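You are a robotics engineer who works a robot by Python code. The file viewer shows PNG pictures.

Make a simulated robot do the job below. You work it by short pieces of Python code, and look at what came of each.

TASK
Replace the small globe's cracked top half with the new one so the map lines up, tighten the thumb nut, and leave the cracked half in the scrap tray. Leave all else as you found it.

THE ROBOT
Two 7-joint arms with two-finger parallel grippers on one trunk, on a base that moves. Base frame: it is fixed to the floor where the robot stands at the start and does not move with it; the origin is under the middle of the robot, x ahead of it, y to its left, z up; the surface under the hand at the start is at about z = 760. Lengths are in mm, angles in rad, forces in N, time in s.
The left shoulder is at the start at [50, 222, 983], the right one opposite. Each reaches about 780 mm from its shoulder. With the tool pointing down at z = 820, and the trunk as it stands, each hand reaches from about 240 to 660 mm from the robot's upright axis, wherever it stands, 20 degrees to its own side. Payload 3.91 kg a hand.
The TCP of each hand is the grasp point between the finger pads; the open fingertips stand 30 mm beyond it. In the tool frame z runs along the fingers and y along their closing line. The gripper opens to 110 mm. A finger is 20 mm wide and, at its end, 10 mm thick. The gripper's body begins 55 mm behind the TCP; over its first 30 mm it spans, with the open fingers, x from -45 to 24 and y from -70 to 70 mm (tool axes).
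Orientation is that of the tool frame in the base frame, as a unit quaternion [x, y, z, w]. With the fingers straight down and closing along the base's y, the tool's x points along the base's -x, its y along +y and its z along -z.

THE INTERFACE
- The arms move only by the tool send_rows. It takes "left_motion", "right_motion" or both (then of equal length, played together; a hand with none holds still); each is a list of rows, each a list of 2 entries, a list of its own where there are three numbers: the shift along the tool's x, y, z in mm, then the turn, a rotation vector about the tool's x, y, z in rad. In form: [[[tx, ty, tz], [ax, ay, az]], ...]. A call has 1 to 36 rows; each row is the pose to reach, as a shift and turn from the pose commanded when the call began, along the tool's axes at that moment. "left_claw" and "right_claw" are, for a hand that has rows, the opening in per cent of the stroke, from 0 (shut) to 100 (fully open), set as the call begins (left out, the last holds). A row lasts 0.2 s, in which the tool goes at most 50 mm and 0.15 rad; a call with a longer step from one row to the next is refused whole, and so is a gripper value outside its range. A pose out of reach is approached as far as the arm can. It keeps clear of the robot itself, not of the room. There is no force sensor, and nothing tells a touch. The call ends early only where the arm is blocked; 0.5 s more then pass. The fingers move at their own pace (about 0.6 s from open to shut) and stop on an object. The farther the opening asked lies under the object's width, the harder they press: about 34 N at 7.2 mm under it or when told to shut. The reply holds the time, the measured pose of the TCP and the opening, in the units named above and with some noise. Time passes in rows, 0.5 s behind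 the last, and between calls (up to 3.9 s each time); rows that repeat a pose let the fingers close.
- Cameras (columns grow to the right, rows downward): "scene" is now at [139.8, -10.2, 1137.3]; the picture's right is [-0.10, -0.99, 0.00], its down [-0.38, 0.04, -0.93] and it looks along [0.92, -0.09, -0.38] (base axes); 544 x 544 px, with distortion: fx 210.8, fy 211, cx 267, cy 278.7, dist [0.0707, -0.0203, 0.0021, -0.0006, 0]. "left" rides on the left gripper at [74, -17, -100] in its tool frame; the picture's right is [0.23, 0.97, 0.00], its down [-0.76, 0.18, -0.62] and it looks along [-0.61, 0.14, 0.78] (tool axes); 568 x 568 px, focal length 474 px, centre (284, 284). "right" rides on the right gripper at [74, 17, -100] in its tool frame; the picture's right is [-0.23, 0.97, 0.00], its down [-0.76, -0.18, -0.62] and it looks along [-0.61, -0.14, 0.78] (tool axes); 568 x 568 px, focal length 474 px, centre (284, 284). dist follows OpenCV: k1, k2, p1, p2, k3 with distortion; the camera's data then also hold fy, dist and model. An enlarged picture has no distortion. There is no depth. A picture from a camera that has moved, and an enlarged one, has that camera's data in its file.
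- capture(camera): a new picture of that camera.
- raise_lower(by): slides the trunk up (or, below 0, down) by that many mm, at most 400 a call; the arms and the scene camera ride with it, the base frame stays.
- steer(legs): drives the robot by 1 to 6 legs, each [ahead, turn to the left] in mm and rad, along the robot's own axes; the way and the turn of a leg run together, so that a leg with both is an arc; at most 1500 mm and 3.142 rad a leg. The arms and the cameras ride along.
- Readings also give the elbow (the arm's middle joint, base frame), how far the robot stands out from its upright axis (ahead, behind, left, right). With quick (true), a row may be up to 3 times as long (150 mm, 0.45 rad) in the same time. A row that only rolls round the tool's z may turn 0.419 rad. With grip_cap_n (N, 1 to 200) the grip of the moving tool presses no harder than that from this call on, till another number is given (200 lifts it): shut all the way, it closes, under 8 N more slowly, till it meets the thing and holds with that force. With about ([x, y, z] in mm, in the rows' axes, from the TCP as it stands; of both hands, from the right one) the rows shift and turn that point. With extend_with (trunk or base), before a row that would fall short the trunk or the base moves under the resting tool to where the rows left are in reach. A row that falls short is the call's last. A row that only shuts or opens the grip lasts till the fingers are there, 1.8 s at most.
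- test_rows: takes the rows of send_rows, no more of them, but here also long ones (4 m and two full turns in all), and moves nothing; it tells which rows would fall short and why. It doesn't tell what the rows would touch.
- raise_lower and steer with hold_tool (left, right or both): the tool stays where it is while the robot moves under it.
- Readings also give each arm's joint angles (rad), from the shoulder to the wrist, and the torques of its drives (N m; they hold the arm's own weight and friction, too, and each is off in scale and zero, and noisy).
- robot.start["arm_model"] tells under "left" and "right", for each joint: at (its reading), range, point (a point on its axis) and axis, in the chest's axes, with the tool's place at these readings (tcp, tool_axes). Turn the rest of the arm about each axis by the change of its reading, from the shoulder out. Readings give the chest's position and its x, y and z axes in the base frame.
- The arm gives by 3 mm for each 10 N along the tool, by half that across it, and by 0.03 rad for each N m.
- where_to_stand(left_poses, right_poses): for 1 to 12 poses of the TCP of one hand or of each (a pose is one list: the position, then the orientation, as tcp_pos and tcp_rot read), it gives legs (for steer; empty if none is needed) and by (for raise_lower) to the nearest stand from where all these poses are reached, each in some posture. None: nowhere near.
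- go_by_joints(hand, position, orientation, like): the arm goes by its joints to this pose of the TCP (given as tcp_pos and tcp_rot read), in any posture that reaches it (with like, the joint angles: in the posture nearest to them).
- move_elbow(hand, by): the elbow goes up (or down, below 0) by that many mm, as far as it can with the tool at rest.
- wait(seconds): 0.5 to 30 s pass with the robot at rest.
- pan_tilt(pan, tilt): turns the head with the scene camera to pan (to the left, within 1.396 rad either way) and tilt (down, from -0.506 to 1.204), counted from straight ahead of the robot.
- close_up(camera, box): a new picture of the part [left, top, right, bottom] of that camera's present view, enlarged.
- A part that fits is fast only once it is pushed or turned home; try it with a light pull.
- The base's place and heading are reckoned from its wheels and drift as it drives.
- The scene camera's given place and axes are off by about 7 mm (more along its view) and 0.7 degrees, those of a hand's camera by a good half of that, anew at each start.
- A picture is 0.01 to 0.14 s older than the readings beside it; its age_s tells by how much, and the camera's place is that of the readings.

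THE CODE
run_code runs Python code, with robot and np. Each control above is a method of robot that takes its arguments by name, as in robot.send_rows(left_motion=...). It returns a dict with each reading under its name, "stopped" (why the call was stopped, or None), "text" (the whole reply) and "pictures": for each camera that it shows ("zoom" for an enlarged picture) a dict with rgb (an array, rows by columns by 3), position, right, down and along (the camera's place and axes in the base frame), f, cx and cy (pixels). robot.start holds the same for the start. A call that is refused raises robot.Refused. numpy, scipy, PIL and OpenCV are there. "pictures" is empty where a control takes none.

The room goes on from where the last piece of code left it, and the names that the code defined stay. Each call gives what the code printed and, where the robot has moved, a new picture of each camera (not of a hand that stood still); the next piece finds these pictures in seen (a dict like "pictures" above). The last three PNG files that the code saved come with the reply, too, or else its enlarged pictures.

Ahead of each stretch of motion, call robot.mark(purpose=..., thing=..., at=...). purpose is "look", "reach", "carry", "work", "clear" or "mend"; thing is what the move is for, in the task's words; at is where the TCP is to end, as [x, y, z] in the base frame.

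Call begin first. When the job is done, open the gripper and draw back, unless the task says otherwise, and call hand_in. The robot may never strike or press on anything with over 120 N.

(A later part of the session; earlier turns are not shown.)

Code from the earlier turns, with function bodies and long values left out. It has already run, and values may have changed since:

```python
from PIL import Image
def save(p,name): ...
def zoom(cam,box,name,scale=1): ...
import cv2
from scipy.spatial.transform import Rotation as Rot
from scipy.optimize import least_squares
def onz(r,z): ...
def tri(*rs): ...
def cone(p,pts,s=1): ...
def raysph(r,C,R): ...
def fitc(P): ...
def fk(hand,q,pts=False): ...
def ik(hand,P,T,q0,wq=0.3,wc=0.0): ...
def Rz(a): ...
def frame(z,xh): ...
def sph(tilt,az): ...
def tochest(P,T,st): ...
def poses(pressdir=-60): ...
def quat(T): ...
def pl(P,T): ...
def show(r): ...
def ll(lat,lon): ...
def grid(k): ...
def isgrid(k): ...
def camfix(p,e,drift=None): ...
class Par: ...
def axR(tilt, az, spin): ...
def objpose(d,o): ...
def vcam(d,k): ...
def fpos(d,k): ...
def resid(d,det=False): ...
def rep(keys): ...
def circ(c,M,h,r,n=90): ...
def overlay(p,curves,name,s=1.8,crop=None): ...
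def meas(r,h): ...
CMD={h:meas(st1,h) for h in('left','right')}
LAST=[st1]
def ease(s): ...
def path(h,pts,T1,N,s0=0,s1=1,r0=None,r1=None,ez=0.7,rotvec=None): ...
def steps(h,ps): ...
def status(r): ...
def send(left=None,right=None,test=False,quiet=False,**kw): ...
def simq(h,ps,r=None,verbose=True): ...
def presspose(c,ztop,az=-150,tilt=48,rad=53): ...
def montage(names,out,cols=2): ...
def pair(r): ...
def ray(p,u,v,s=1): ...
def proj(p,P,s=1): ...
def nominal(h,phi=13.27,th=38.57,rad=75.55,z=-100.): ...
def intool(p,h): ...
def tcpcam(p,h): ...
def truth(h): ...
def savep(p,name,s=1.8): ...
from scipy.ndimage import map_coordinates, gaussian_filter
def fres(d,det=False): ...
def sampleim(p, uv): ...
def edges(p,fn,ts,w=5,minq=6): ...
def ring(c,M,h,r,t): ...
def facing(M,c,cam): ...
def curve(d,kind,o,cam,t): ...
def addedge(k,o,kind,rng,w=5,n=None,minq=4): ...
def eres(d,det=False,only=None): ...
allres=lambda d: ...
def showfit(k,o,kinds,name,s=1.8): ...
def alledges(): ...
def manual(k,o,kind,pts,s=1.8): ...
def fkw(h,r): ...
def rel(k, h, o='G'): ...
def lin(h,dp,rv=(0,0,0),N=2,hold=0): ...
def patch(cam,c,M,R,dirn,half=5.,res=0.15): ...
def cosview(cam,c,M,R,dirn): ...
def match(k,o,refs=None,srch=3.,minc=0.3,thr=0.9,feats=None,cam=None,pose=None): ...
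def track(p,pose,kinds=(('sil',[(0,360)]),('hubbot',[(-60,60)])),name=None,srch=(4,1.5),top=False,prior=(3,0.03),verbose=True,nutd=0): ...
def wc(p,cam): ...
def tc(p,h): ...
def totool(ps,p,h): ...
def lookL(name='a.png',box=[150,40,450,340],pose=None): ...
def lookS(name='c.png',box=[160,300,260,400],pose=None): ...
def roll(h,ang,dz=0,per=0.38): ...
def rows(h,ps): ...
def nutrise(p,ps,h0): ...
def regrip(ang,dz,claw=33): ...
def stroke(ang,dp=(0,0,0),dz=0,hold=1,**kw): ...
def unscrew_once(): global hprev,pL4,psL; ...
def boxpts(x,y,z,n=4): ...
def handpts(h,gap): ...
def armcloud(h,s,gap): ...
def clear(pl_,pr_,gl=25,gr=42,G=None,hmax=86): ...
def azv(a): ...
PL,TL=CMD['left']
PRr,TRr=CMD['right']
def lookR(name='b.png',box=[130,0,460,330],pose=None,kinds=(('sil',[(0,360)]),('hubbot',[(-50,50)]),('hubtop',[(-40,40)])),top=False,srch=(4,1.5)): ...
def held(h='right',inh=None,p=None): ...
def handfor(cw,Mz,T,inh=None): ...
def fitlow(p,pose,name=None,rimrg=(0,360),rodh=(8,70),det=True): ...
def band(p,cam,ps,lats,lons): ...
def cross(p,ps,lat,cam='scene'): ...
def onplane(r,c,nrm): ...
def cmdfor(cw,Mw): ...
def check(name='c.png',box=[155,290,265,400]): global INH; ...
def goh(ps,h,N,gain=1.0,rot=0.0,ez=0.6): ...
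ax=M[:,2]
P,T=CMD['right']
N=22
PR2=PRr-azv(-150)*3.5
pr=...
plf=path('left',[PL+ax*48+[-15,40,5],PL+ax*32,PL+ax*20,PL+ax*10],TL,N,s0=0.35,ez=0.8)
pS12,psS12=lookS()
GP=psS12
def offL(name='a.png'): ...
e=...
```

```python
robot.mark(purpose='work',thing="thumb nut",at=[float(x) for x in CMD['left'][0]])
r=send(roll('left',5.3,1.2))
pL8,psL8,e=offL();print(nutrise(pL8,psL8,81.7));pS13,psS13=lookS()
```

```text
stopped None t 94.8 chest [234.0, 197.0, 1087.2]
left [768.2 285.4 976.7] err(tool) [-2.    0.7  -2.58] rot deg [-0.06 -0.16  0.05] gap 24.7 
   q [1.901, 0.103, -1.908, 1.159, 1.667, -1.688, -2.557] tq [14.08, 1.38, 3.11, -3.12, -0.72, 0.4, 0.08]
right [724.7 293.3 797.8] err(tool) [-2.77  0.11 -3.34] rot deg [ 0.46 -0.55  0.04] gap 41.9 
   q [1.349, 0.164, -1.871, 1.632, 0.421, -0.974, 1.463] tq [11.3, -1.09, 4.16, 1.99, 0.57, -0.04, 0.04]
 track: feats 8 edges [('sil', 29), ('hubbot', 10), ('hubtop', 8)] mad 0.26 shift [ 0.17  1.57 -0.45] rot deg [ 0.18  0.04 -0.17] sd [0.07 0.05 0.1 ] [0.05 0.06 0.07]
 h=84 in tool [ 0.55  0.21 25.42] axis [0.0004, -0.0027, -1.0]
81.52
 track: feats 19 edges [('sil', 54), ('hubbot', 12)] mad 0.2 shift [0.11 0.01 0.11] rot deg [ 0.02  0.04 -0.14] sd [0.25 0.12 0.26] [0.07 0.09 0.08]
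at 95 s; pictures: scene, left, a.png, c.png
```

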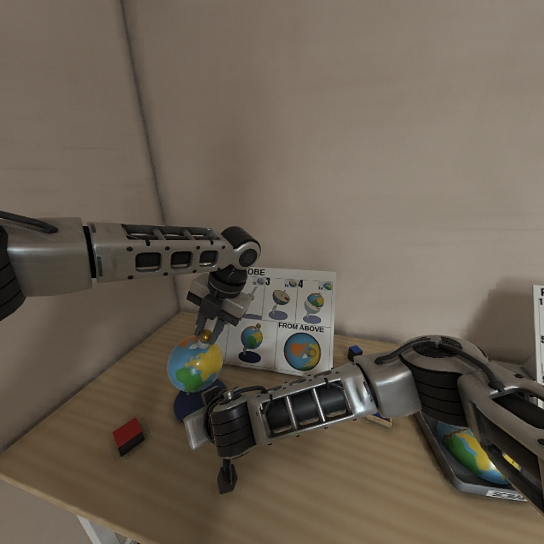

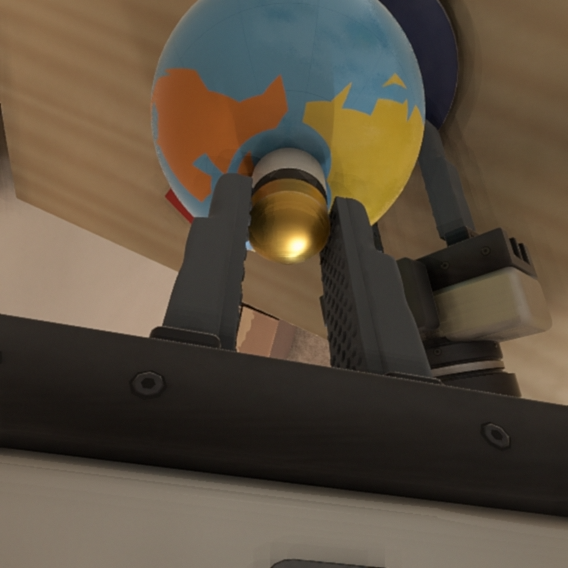

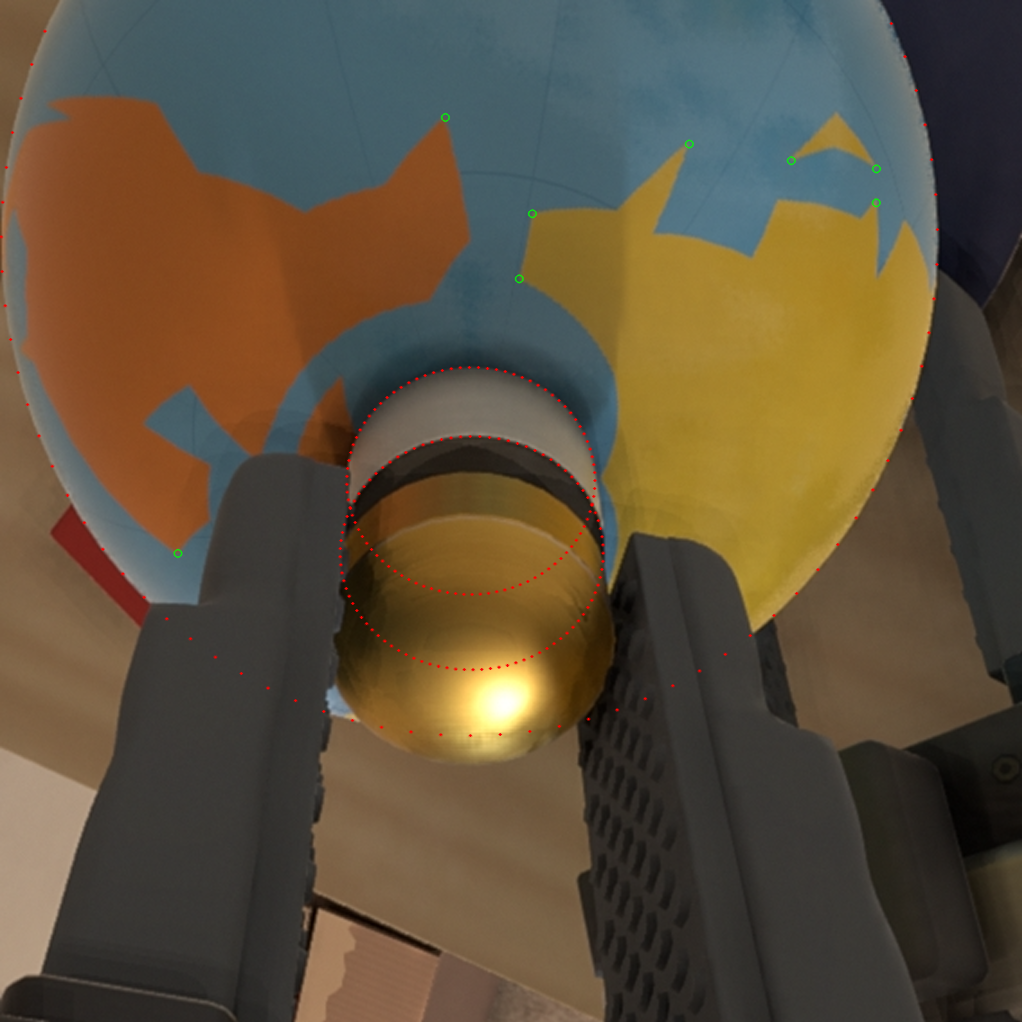

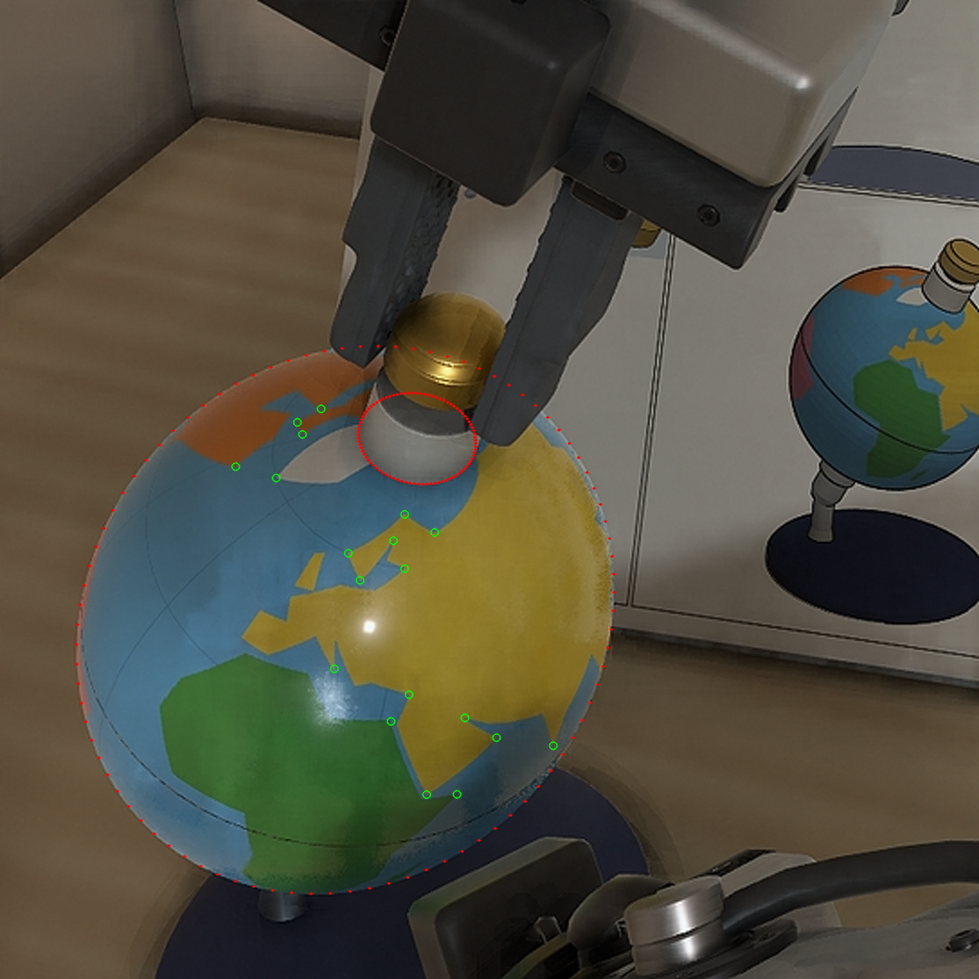

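```python
hnow=81.52
def screw_once(ang=5.3,**kw):
    global hnow
    r=regrip(-5.3,-0.8)
    p,ps,e=offL(None);h_=nutrise(p,ps,hnow+0.4);print('free nut h',h_)
    ze=e[2]+84-hnow
    r=stroke(ang,(0.6*(e[0]),0.6*e[1],np.clip(ze-28,-1.5,1.5)),dz=ang/6.28,**kw)
    p,ps,e=offL('a.png');hnow=nutrise(p,ps,hnow-ang/6.28);print('nut h',hnow);lookS(None)
screw_once()
if 80.3<hnow<81.0: screw_once()
```

```text
stopped None t 98.7 chest [234.9, 197.1, 1089.7]
left [768.7 284.9 977.5] err(tool) [-0.23  1.49 -2.64] rot deg [-0.3  -0.27 -0.2 ] gap 35.8 
   q [2.011, 0.047, -2.114, 1.152, 1.859, -1.562, 2.724] tq [14.96, 2.26, 3.38, -3.57, -0.34, -0.16, 0.0]
right [724.7 293.2 797.8] err(tool) [-2.74  0.03 -3.38] rot deg [ 0.32 -0.56 -0.01] gap 41.9 
   q [1.347, 0.164, -1.873, 1.632, 0.417, -0.974, 1.463] tq [10.21, -1.22, 3.72, 1.16, 0.46, -0.07, 0.01]
 track: feats 7 edges [('sil', 27), ('hubbot', 10), ('hubtop', 8)] mad 0.32 shift [0.59 1.34 0.97] rot deg [ 0.33 -0.18 -0.37] sd [0.06 0.1  0.09] [0.07 0.06 0.08]
 h=84 in tool [ 0.01  0.33 25.04] axis [0.0004, 0.0058, -1.0]
free nut h 82.07
stopped None t 102.7 chest [235.1, 197.2, 1089.9]
left [768.8 286.7 974.9] err(tool) [-1.71 -0.01  0.08] rot deg [ 0.04 -0.23 -0.19] gap 24.6 
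   q [1.888, 0.11, -1.892, 1.166, 1.648, -1.693, -2.546] tq [16.02, 0.31, 4.31, -2.26, -0.03, -0.54, -0.01]
right [724.7 293.3 797.8] err(tool) [-2.77  0.11 -3.34] rot deg [ 0.32 -0.56 -0.01] gap 41.9 
   q [1.346, 0.164, -1.873, 1.632, 0.417, -0.974, 1.464] tq [11.02, -1.03, 3.54, 2.39, 0.52, 0.04, 0.05]
 track: feats 8 edges [('sil', 25), ('hubbot', 10), ('hubtop', 8)] mad 0.21 shift [0.99 0.52 0.75] rot deg [ 0.05  0.16 -0.3 ] sd [0.08 0.05 0.11] [0.05 0.06 0.07]
 h=84 in tool [ 0.36  0.14 24.15] axis [0.004, -0.0033, -1.0]
nut h 80.97
 track: feats 19 edges [('sil', 52), ('hubbot', 12)] mad 0.13 shift [ 0.56  0.19 -0.29] rot deg [ 0.01  0.13 -0.13] sd [0.25 0.12 0.26] [0.07 0.09 0.08]
stopped None t 106.7 chest [234.9, 197.1, 1089.7]
left [768.7 284.5 975.4] err(tool) [ 0.85  1.8  -0.42] rot deg [-0.23 -0.18 -0.23] gap 36.9 
   q [2.011, 0.051, -2.108, 1.162, 1.852, -1.56, 2.728] tq [15.4, 2.05, 3.05, -3.83, -0.35, -0.21, 0.07]
right [724.7 293.3 797.8] err(tool) [-2.77  0.11 -3.34] rot deg [ 0.32 -0.56 -0.01] gap 41.9 
   q [1.347, 0.164, -1.873, 1.632, 0.417, -0.974, 1.464] tq [10.63, -0.96, 3.94, 1.63, 0.47, 0.05, 0.04]
 track: feats 8 edges [('sil', 25), ('hubbot', 9), ('hubtop', 8)] mad 0.41 shift [-0.31  0.16 -1.07] rot deg [ 0.25 -0.15 -0.22] sd [0.06 0.11 0.1 ] [0.07 0.06 0.08]
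 h=84 in tool [-0.3  -0.18 25.18] axis [0.0021, 0.0007, -1.0]
free nut h 81.27
stopped None t 110.8 chest [235.1, 197.2, 1089.6]
left [769.6 285.3 975.6] err(tool) [-0.46  0.85 -1.24] rot deg [ 0.07 -0.07  0.03] gap 24.3 
   q [1.885, 0.11, -1.885, 1.166, 1.639, -1.696, -2.55] tq [15.52, 0.78, 4.64, -2.46, 0.08, -0.56, 0.0]
right [724.7 293.3 797.8] err(tool) [-2.77  0.11 -3.34] rot deg [ 0.32 -0.56 -0.01] gap 41.9 
   q [1.347, 0.164, -1.873, 1.632, 0.417, -0.974, 1.464] tq [10.27, -0.79, 3.88, 2.06, 0.51, 0.05, 0.11]
 track: feats 8 edges [('sil', 29), ('hubbot', 10), ('hubtop', 8)] mad 0.3 shift [0.73 0.45 1.04] rot deg [ 0.07  0.11 -0.33] sd [0.08 0.05 0.11] [0.05 0.06 0.07]
 h=84 in tool [ 0.    0.17 23.89] axis [0.004, -0.0043, -1.0]
nut h 79.98
 track: feats 19 edges [('sil', 50), ('hubbot', 12)] mad 0.14 shift [ 0.3   0.12 -0.04] rot deg [ 0.04  0.06 -0.18] sd [0.25 0.12 0.26] [0.07 0.08 0.08]
at 111 s; pictures: scene, a.png
```

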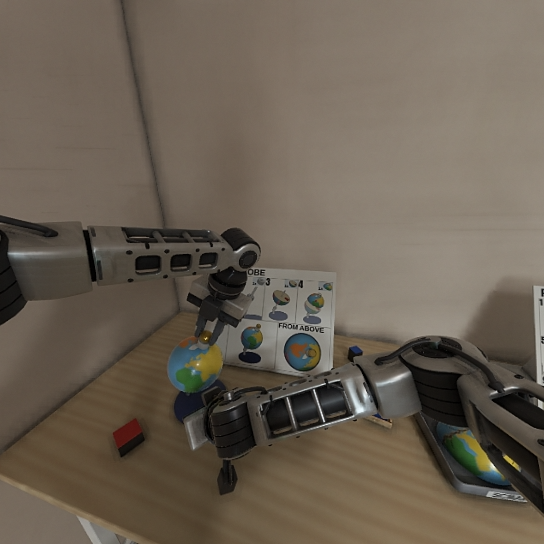

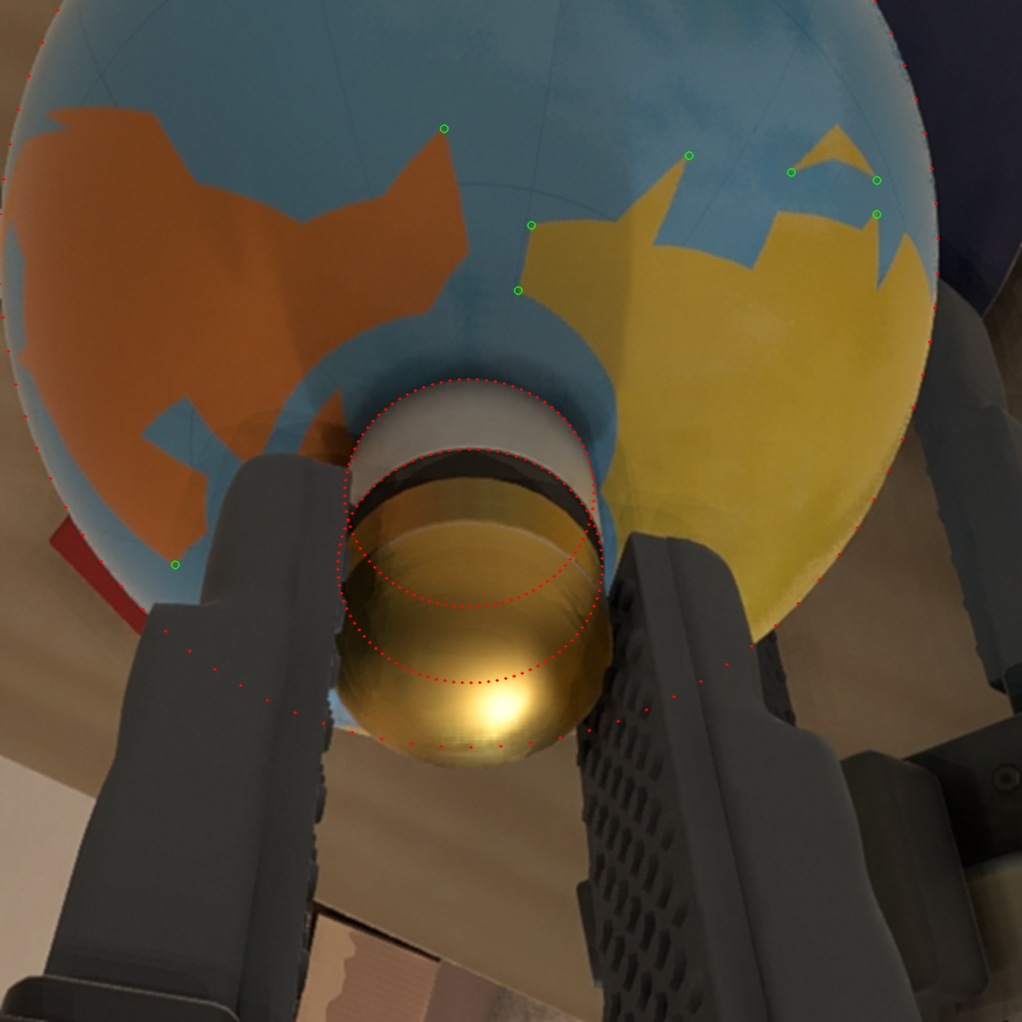

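```python
r=regrip(-5.3,0.0)
p,ps,e=offL(None);print('free nut h',nutrise(p,ps,hnow+0.4))
ze=e[2]+84-hnow
r=stroke(3.0,(0.6*(e[0]),0.6*e[1],np.clip(ze-28,-1.5,1.5)),dz=0.5)
TOT=3.0
def state():
    r=LAST[0];p=robot.close_up(camera='scene',box=[160,300,260,400])['pictures']['zoom']
    ps=track(wc(p,'scene'),GP,(('sil',[(0,360)]),('hubbot',[(-60,60)])),None,verbose=False)
    rot=np.degrees(Rot.from_matrix(ps[1]@GP[1].T).as_rotvec());P,T=meas(r,'left')
    print('turn',round(TOT,2),'tq7',r['left_joint torques'][6],'lag deg',np.degrees(Rot.from_matrix(CMD['left'][1].T@T).as_rotvec())[2].round(2),'gap',r['left_finger_gap'],'globe shift',ps[0]-GP[0],'rot',rot)
    return r['left_joint torques'][6],rot
tq,rot=state()
while TOT<5.2 and abs(tq-0.05)<0.2 and np.linalg.norm(rot)<0.9:
    r=send(lin('left',[0,0,0.05],[0,0,0.38],N=2),quiet=True);TOT+=0.38;tq,rot=state()
p,ps,e=offL('a.png');print('nut h',nutrise(p,ps,79.5));lookS()
```

```text
stopped None t 115.4 chest [234.9, 197.1, 1089.7]
left [769.6 285.5 975.4] err(tool) [ 0.34  0.86 -0.98] rot deg [-0.08  0.02 -0.18] gap 36.6 
   q [2.0, 0.059, -2.093, 1.164, 1.836, -1.566, 2.731] tq [14.35, 0.99, 3.26, -4.11, -0.29, -0.24, 0.0]
right [724.7 293.3 797.8] err(tool) [-2.77  0.11 -3.34] rot deg [ 0.32 -0.56 -0.01] gap 41.9 
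   q [1.347, 0.164, -1.873, 1.632, 0.417, -0.974, 1.464] tq [10.38, -1.14, 3.44, 1.69, 0.52, 0.08, 0.06]
 track: feats 6 edges [('sil', 26), ('hubbot', 9), ('hubtop', 8)] mad 0.32 shift [0.12 1.44 0.62] rot deg [ 0.41  0.01 -0.23] sd [0.06 0.11 0.09] [0.06 0.07 0.08]
 h=84 in tool [ 0.35 -0.   23.73] axis [0.0066, 0.0005, -1.0]
free nut h 80.46
stopped None t 119.2 chest [235.4, 197.4, 1089.9]
left [769.4 285.8 973. ] err(tool) [-0.41 -1.57  1.06] rot deg [-0.15  0.01 -0.32] gap 24.6 
   q [1.923, 0.096, -1.958, 1.169, 1.702, -1.649, -0.246] tq [16.57, 0.48, 4.84, -2.7, 0.14, -0.55, -0.06]
right [723.8 294.1 797.7] err(tool) [-2.44  1.25 -3.55] rot deg [ 0.43 -0.68 -0.1 ] gap 41.8 
   q [1.346, 0.162, -1.873, 1.63, 0.414, -0.972, 1.464] tq [10.9, -0.72, 3.39, 1.97, 0.66, -0.19, 0.08]
turn 3.0 tq7 -0.06 lag deg -0.32 gap 24.6 globe shift [ 2.49 -0.58 -0.13] rot [ 0.16  0.04 -2.75]
 track: feats 14 edges [('sil', 26), ('hubbot', 10), ('hubtop', 8)] mad 0.29 shift [2.52 1.28 0.72] rot deg [-0.21 -0.47 -3.01] sd [0.06 0.06 0.09] [0.06 0.05 0.06]
 h=84 in tool [-0.17 -0.1  22.8 ] axis [0.0201, -0.0132, -0.9997]
nut h 79.12
 track: feats 19 edges [('sil', 51), ('hubbot', 11)] mad 0.13 shift [ 2.48 -0.57 -0.13] rot deg [ 0.15  0.04 -2.75] sd [0.26 0.12 0.27] [0.07 0.09 0.08]
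at 119 s; pictures: scene, left, a.png, c.png
```

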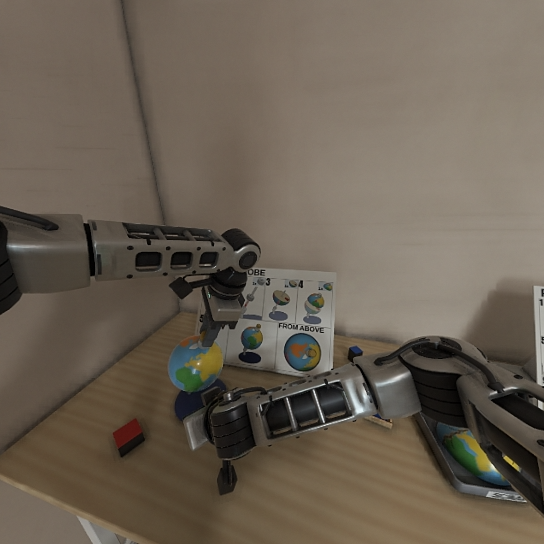

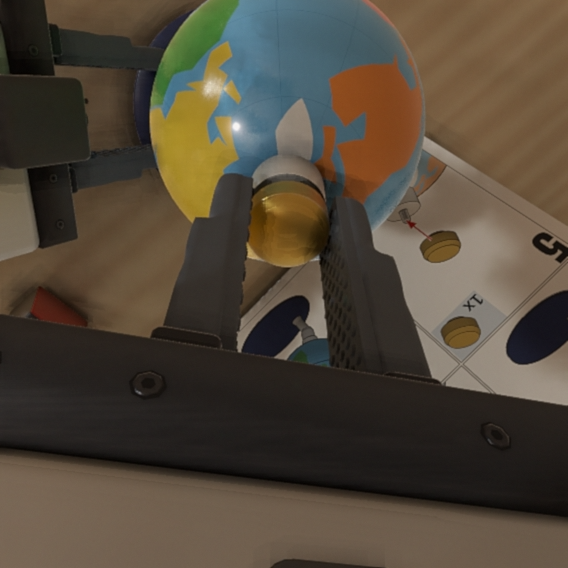

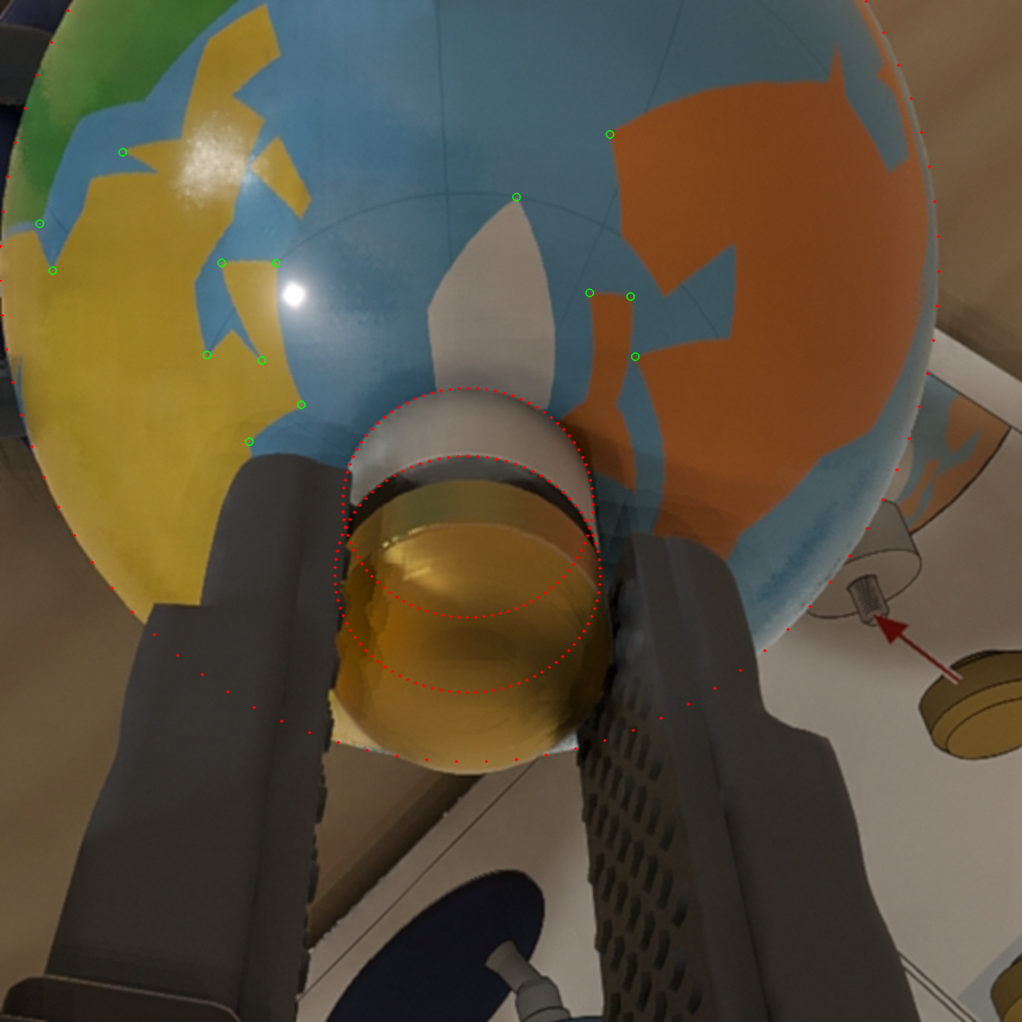

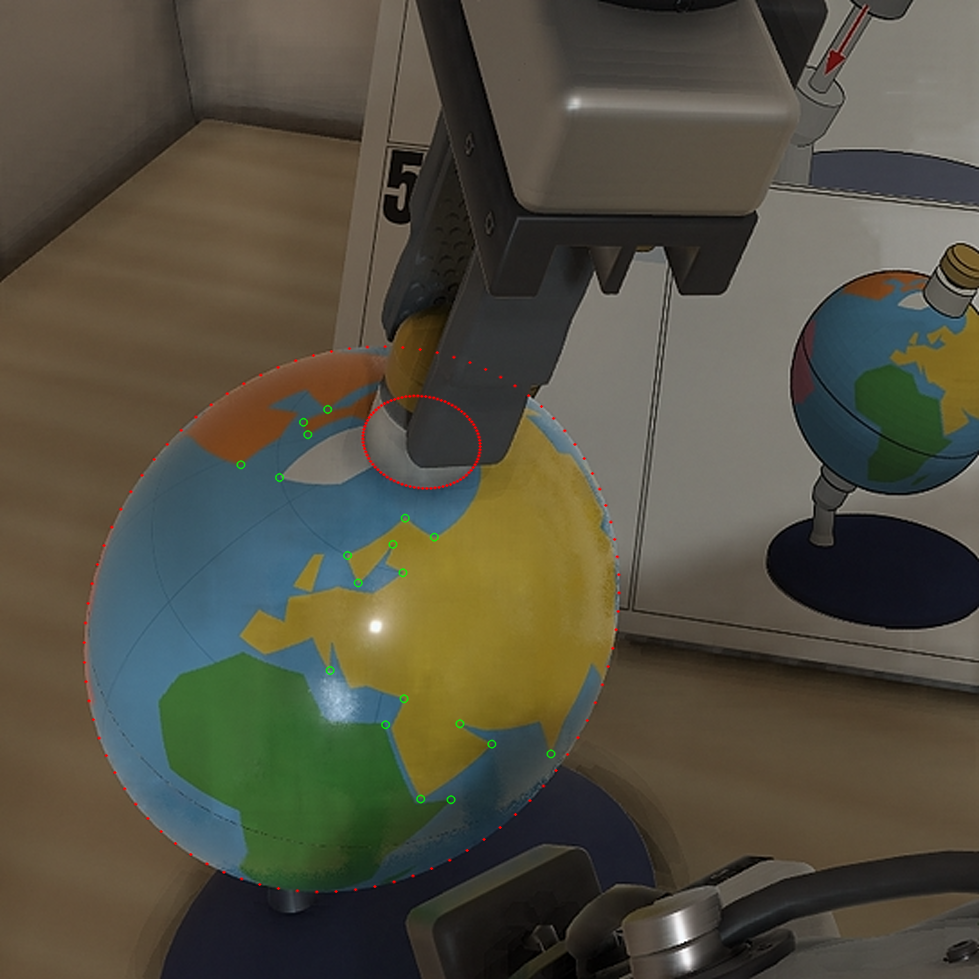

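```python
GPold=GP
p,GP=lookS(None);pL9,psL9,e=offL(None);Mt=totool(psL9,pL9,'left')[1]
axd=Mt[:,2]-np.array([0.004,0.0,0]);rv=np.cross([0,0,1.],-axd)
P,T=CMD['left'];T1=T@Rot.from_rotvec(rv).as_matrix();nutp=P+T@np.array([0,0,23.])
dn=T.T@((GP[0]+GP[1][:,2]*84)-(GPold[0]+GPold[1][:,2]*84));print(np.degrees(rv),dn)
P1_=nutp+T@np.array([dn[0]*0.7,dn[1]*0.7,2.5])-T1@np.array([0,0,23.])
Pr,Tr=CMD['right']
r=send([((P+P1_)/2,T@Rot.from_rotvec(rv/2).as_matrix()),(P1_,T1)],[(Pr-[0,0,2],Tr),(Pr-[0,0,4],Tr)])
tq,rot=state()
for i in range(2):
    r=send(lin('left',[0,0,0],[0,0,0.07],N=2),quiet=True);TOT+=0.07;tq,rot=state()
    if np.linalg.norm(rot)>1.5: break
status(r)
p,ps,e=offL('a.png');print('nut h',nutrise(p,ps,79.3));lookS()
```

```text
track: feats 19 edges [('sil', 52), ('hubbot', 11)] mad 0.14 shift [ 2.52 -0.56 -0.16] rot deg [ 0.15  0.04 -2.75] sd [0.26 0.12 0.27] [0.07 0.09 0.08]
 track: feats 14 edges [('sil', 27), ('hubbot', 9), ('hubtop', 8)] mad 0.27 shift [-0.05  1.86  0.91] rot deg [-0.35 -0.47 -0.24] sd [0.06 0.06 0.1 ] [0.05 0.05 0.06]
 h=84 in tool [-0.17 -0.09 22.77] axis [0.0196, -0.0128, -0.9997]
[-0.73 -0.89  0.  ] [-0.66  0.85  0.27]
stopped None t 119.7 chest [233.7, 196.6, 1090.1]
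left [769.2 285.9 973. ] err(tool) [-0.16 -2.01 -1.45] rot deg [ 0.32  0.33 -0.18] gap 24.6 
   q [1.923, 0.105, -1.955, 1.178, 1.696, -1.639, -0.244] tq [14.47, 0.75, 4.45, -2.85, -0.06, -0.12, -0.04]
right [723.6 294.3 797.4] err(tool) [-5.14  1.53 -6.08] rot deg [ 0.43 -0.92 -0.25] gap 42.0 
   q [1.34, 0.161, -1.873, 1.627, 0.403, -0.974, 1.466] tq [6.53, -1.17, 1.29, 1.43, 1.12, 0.21, 0.15]
turn 3.0 tq7 -0.04 lag deg -0.18 gap 24.6 globe shift [-0.   -0.03  0.09] rot [ 0.03 -0.   -0.04]
turn 3.07 tq7 -0.24 lag deg -0.69 gap 24.5 globe shift [ 1.09 -0.49  0.04] rot [-0.06  0.   -1.23]
turn 3.14 tq7 -0.22 lag deg -0.84 gap 24.8 globe shift [ 2.04 -0.98 -0.02] rot [-0.09  0.07 -2.43]
stopped None t 121.4 chest [233.8, 196.7, 1089.9]
left [769.8 285.8 973. ] err(tool) [-0.67 -1.41 -1.4 ] rot deg [-0.14  0.31 -0.84] gap 24.8 
   q [1.92, 0.108, -1.946, 1.187, 1.681, -1.639, -0.368] tq [13.3, 0.46, 3.82, -1.6, 0.59, -0.34, -0.22]
right [724.3 294.1 798. ] err(tool) [-5.93  1.   -6.11] rot deg [ 0.66 -0.97 -0.35] gap 41.7 
   q [1.34, 0.159, -1.873, 1.625, 0.401, -0.977, 1.466] tq [6.48, -0.08, 1.24, 1.37, 1.23, 0.02, 0.12]
 track: feats 13 edges [('sil', 26), ('hubbot', 10), ('hubtop', 8)] mad 0.26 shift [ 2.89 -1.24  1.42] rot deg [-0.46 -0.32 -2.71] sd [0.05 0.07 0.1 ] [0.06 0.05 0.06]
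 h=84 in tool [-0.41  0.02 22.82] axis [0.0178, -0.0093, -0.9998]
nut h 79.02
 track: feats 19 edges [('sil', 50), ('hubbot', 12)] mad 0.17 shift [ 2.01 -0.99  0.01] rot deg [-0.09  0.05 -2.42] sd [0.25 0.12 0.26] [0.07 0.08 0.08]
at 121 s; pictures: scene, left, a.png, c.png
```

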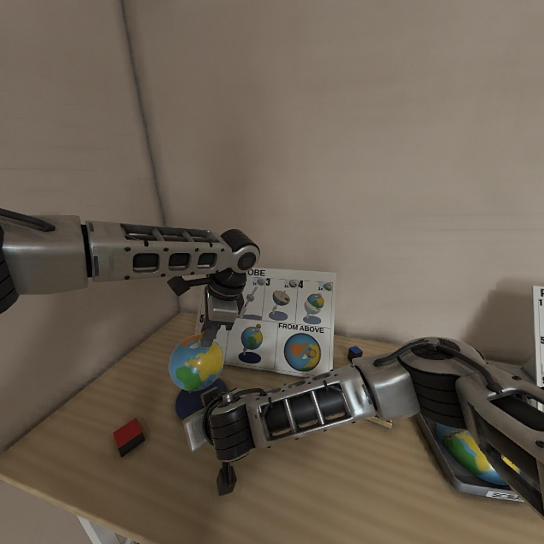

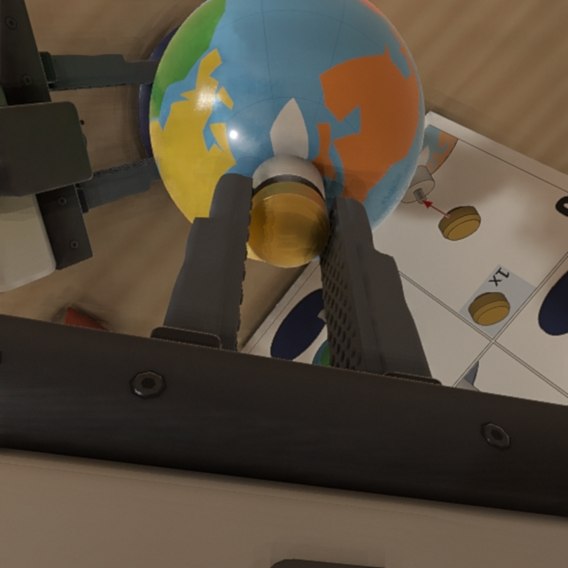

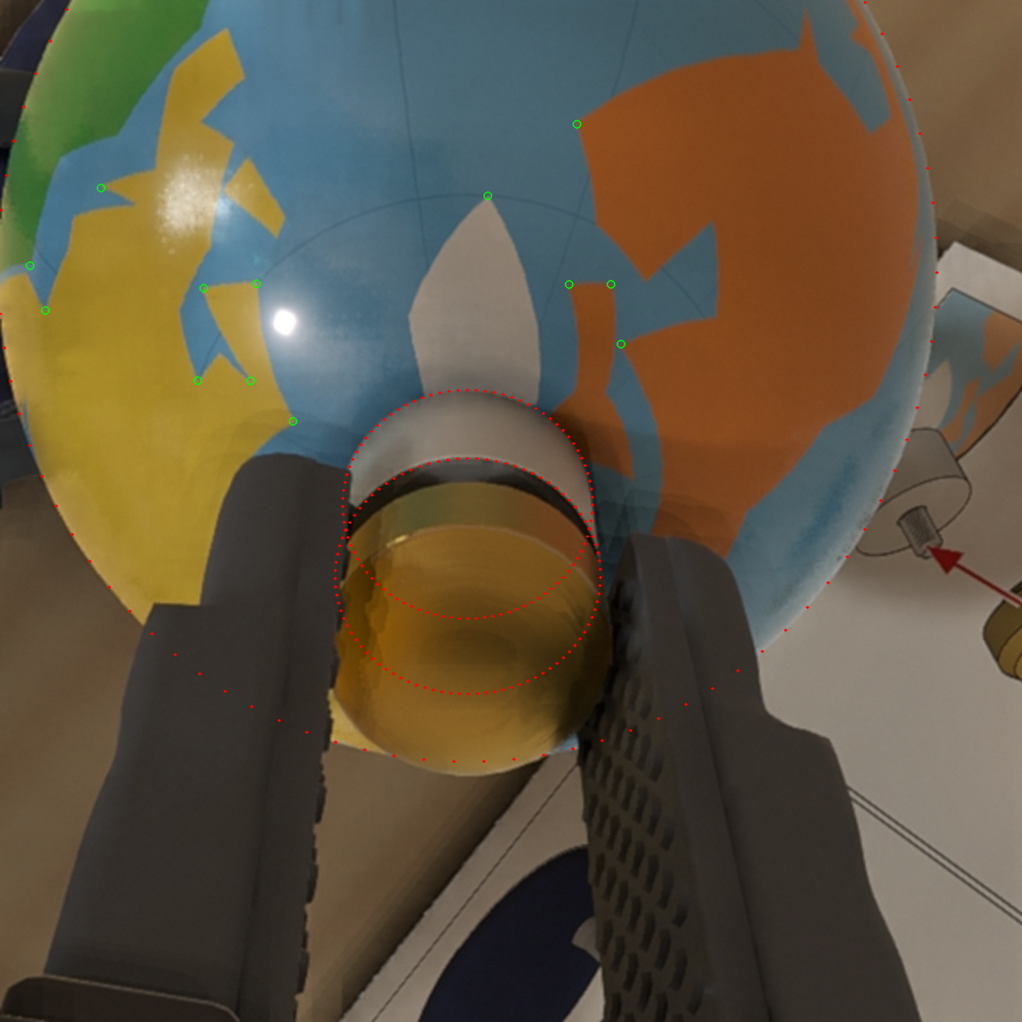

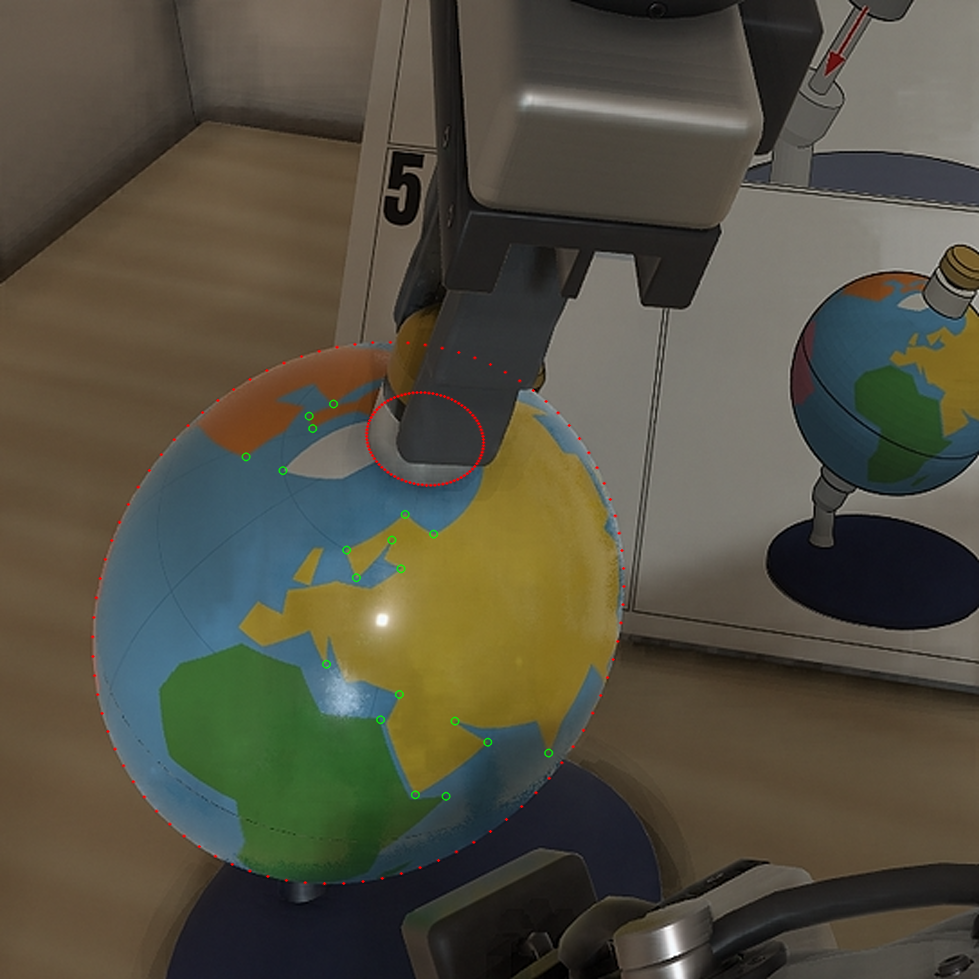

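```python
pn1=robot.close_up(camera='left',box=[240,170,338,268])['pictures']['zoom']
def enh(p,name,s=1.8):
    g=cv2.cvtColor(p['rgb'],cv2.COLOR_RGB2GRAY).astype(np.float32);hp=gaussian_filter(g,0.8)-gaussian_filter(g,6)
    Image.fromarray(np.clip(128+hp*18,0,255).astype(np.uint8)).resize((1022,1022),Image.LANCZOS).save(name)
savep(pn1,'a.png');enh(pn1,'b.png')
```

```text
at 121 s; pictures: a.png, b.png
```

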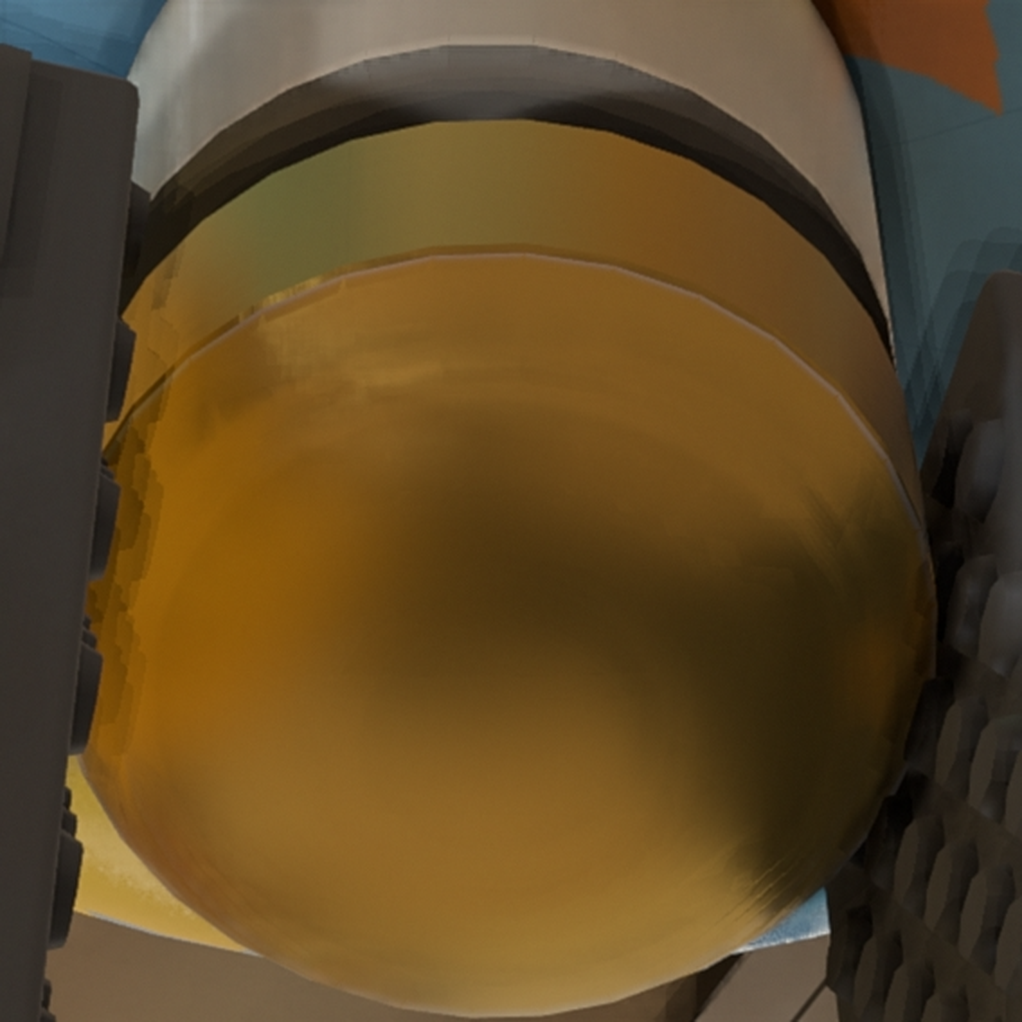

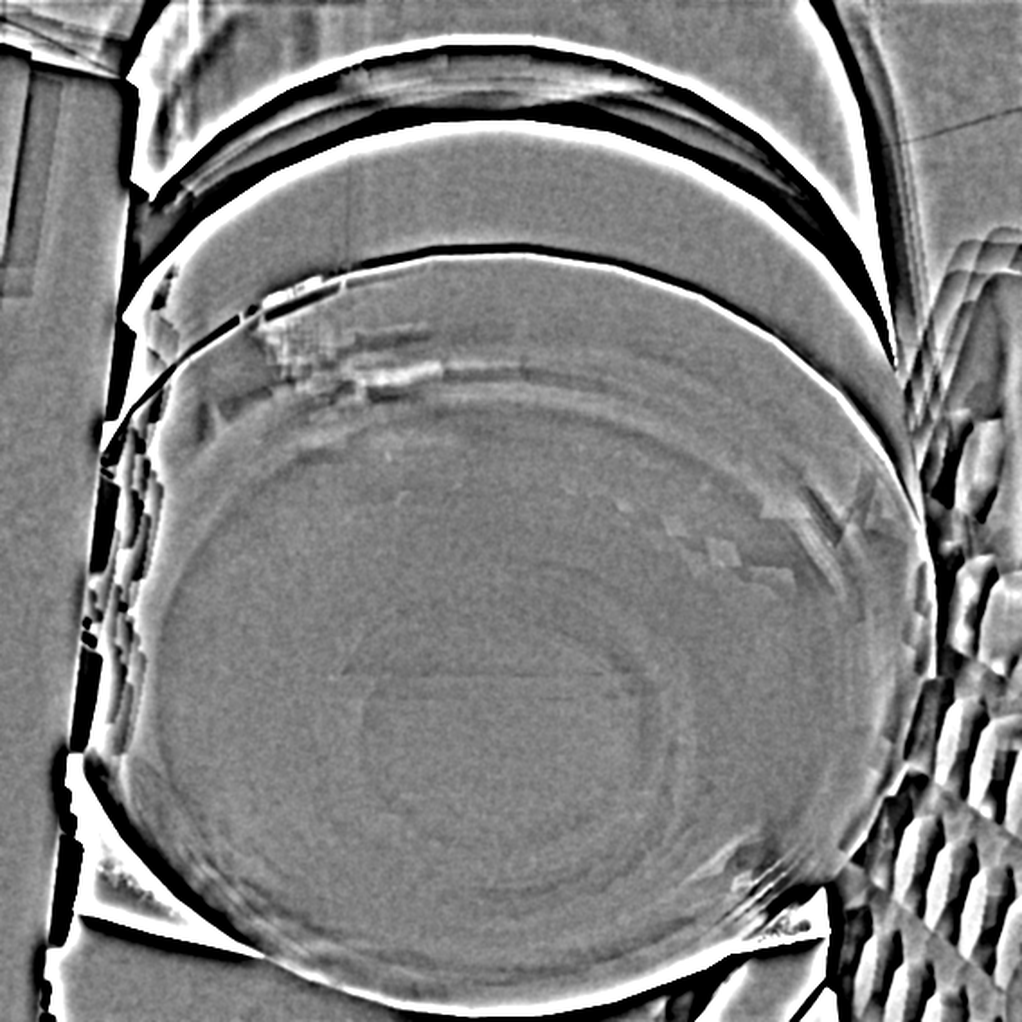

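```python
def facet(p,NF=None,hh=79.1,pose=None):
    cam=wc(p,'left');ps=pose or track(cam,GP,(('sil',[(0,360)]),('hubbot',[(-50,50)]),('hubtop',[(-40,40)])),verbose=False)
    c,M=ps;P,T=tcpcam(p,'left');F=frame(M[:,2],T[:,0]);out=[]
    lon=np.degrees(np.arctan2(M[:,0]@F[:,1],M[:,0]@F[:,0]))
    for h_ in (hh,hh+8.3):
        ts=np.radians(np.arange(-62,35,0.7));w=8 if p['f']>1500 else 3
        E=edges(cam,lambda t:ring(c,F,h_,12.9,t),ts,w,0.8)
        res=((E[:,1:3]-proj(cam,ring(c,F,h_,12.9,E[:,0])))*E[:,3:5]).sum(1);t=E[:,0]
        sg=np.sign(((proj(cam,ring(c,F,h_,13.9,t))-proj(cam,ring(c,F,h_,12.9,t)))*E[:,3:5]).sum(1));res=res*sg
        row=[]
        for nf in (NF or (24,26,28,30,32)):
            A=np.c_[np.vander(t,5),np.cos(nf*t),np.sin(nf*t)]
            x=least_squares(lambda x:A@x-res,np.linalg.lstsq(A,res,rcond=None)[0],loss='cauchy',f_scale=0.2).x
            row.append((nf,round(np.hypot(*x[-2:]),2),round(np.degrees(np.arctan2(x[-1],x[-2]))/nf,2)))
        out.append(row)
    print('globe lon0 in hand',round(lon,2));[print('  ',[tuple(map(float,x)) for x in o]) for o in out];return ps
psx=facet(p);facet(pn1,pose=psx);facet(pL9);
```

```text
globe lon0 in hand 52.82
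   [(24.0, 0.05, 5.72), (26.0, 0.02, 3.25), (28.0, 0.05, -2.99), (30.0, 0.05, -2.34), (32.0, 0.1, -1.44)]
   [(24.0, 0.1, 4.99), (26.0, 0.13, 0.98), (28.0, 0.11, 0.16), (30.0, 0.11, -0.61), (32.0, 0.14, -1.86)]
globe lon0 in hand 52.82
   [(24.0, 0.16, 7.28), (26.0, 0.19, 6.91), (28.0, 0.12, -2.04), (30.0, 0.37, -1.21), (32.0, 0.42, -1.49)]
   [(24.0, 0.02, 7.28), (26.0, 0.12, -6.49), (28.0, 0.1, -0.32), (30.0, 0.38, -0.94), (32.0, 0.42, -1.6)]
globe lon0 in hand 47.57
   [(24.0, 0.01, 2.8), (26.0, 0.05, 5.61), (28.0, 0.02, -6.16), (30.0, 0.1, -3.65), (32.0, 0.15, -4.03)]
   [(24.0, 0.1, -0.31), (26.0, 0.22, -0.61), (28.0, 0.17, -0.85), (30.0, 0.06, 1.45), (32.0, 0.04, 2.95)]
at 121 s; pictures: none, as the robot has not moved
```

```python
def snug(ang):
    global GP,TOT
    GPold=GP;_,GP=lookS(None);pl9,ps9,e=offL(None);Mt=totool(ps9,pl9,'left')[1]
    axd=Mt[:,2]-np.array([0.004,0.0,0]);rv=np.cross([0,0,1.],-axd)*0.8
    P,T=CMD['left'];T1=T@Rot.from_rotvec(rv).as_matrix()@Rz(ang);nutp=P+T@np.array([0,0,23.])
    P1_=nutp-T1@np.array([0,0,23.])
    r=send(path('left',[P1_],T1,3),quiet=True);TOT+=ang;state();status(r)
    p,ps,e=offL(None);pn=robot.close_up(camera='left',box=[240,170,338,268])['pictures']['zoom'];savep(pn,'a.png')
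    facet(pn,NF=(32,),pose=ps);print('nut h',nutrise(p,ps,79.1));return pn
pn2=snug(0.1)
```

```text
track: feats 19 edges [('sil', 50), ('hubbot', 12)] mad 0.16 shift [ 2.06 -0.97 -0.04] rot deg [-0.08  0.07 -2.44] sd [0.25 0.12 0.26] [0.07 0.08 0.08]
 track: feats 13 edges [('sil', 26), ('hubbot', 10), ('hubtop', 8)] mad 0.24 shift [ 0.85 -0.28  1.55] rot deg [-0.39 -0.42 -0.28] sd [0.05 0.07 0.1 ] [0.06 0.05 0.06]
 h=84 in tool [-0.38 -0.01 22.74] axis [0.018, -0.0101, -0.9998]
turn 3.24 tq7 -0.37 lag deg -1.02 gap 24.7 globe shift [ 1.48 -1.48  0.19] rot [-0.07  0.02 -2.82]
stopped None t 122.3 chest [233.8, 196.7, 1089.9]
left [769.9 285.6 973.1] err(tool) [-1.23 -1.01 -1.55] rot deg [-0.25  0.2  -1.02] gap 24.7 
   q [1.918, 0.119, -1.937, 1.201, 1.67, -1.634, -0.459] tq [12.6, -0.16, 3.88, -2.2, 0.49, -0.62, -0.37]
right [723.8 294.2 798. ] err(tool) [-5.67  1.34 -6.39] rot deg [ 0.5  -1.03 -0.16] gap 41.5 
   q [1.339, 0.159, -1.873, 1.627, 0.4, -0.976, 1.468] tq [7.3, 0.14, 0.96, 0.75, 1.29, -0.02, 0.11]
 track: feats 13 edges [('sil', 29), ('hubbot', 10), ('hubtop', 8)] mad 0.33 shift [ 2.11 -1.83  0.29] rot deg [-0.38 -0.26 -2.95] sd [0.05 0.06 0.1 ] [0.06 0.05 0.06]
 h=84 in tool [-0.7   0.04 22.72] axis [0.018, -0.0175, -0.9997]
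globe lon0 in hand 55.73
   [(32.0, 0.43, 1.46)]
   [(32.0, 0.44, 1.31)]
nut h 78.9
at 122 s; pictures: scene, left, a.png
```

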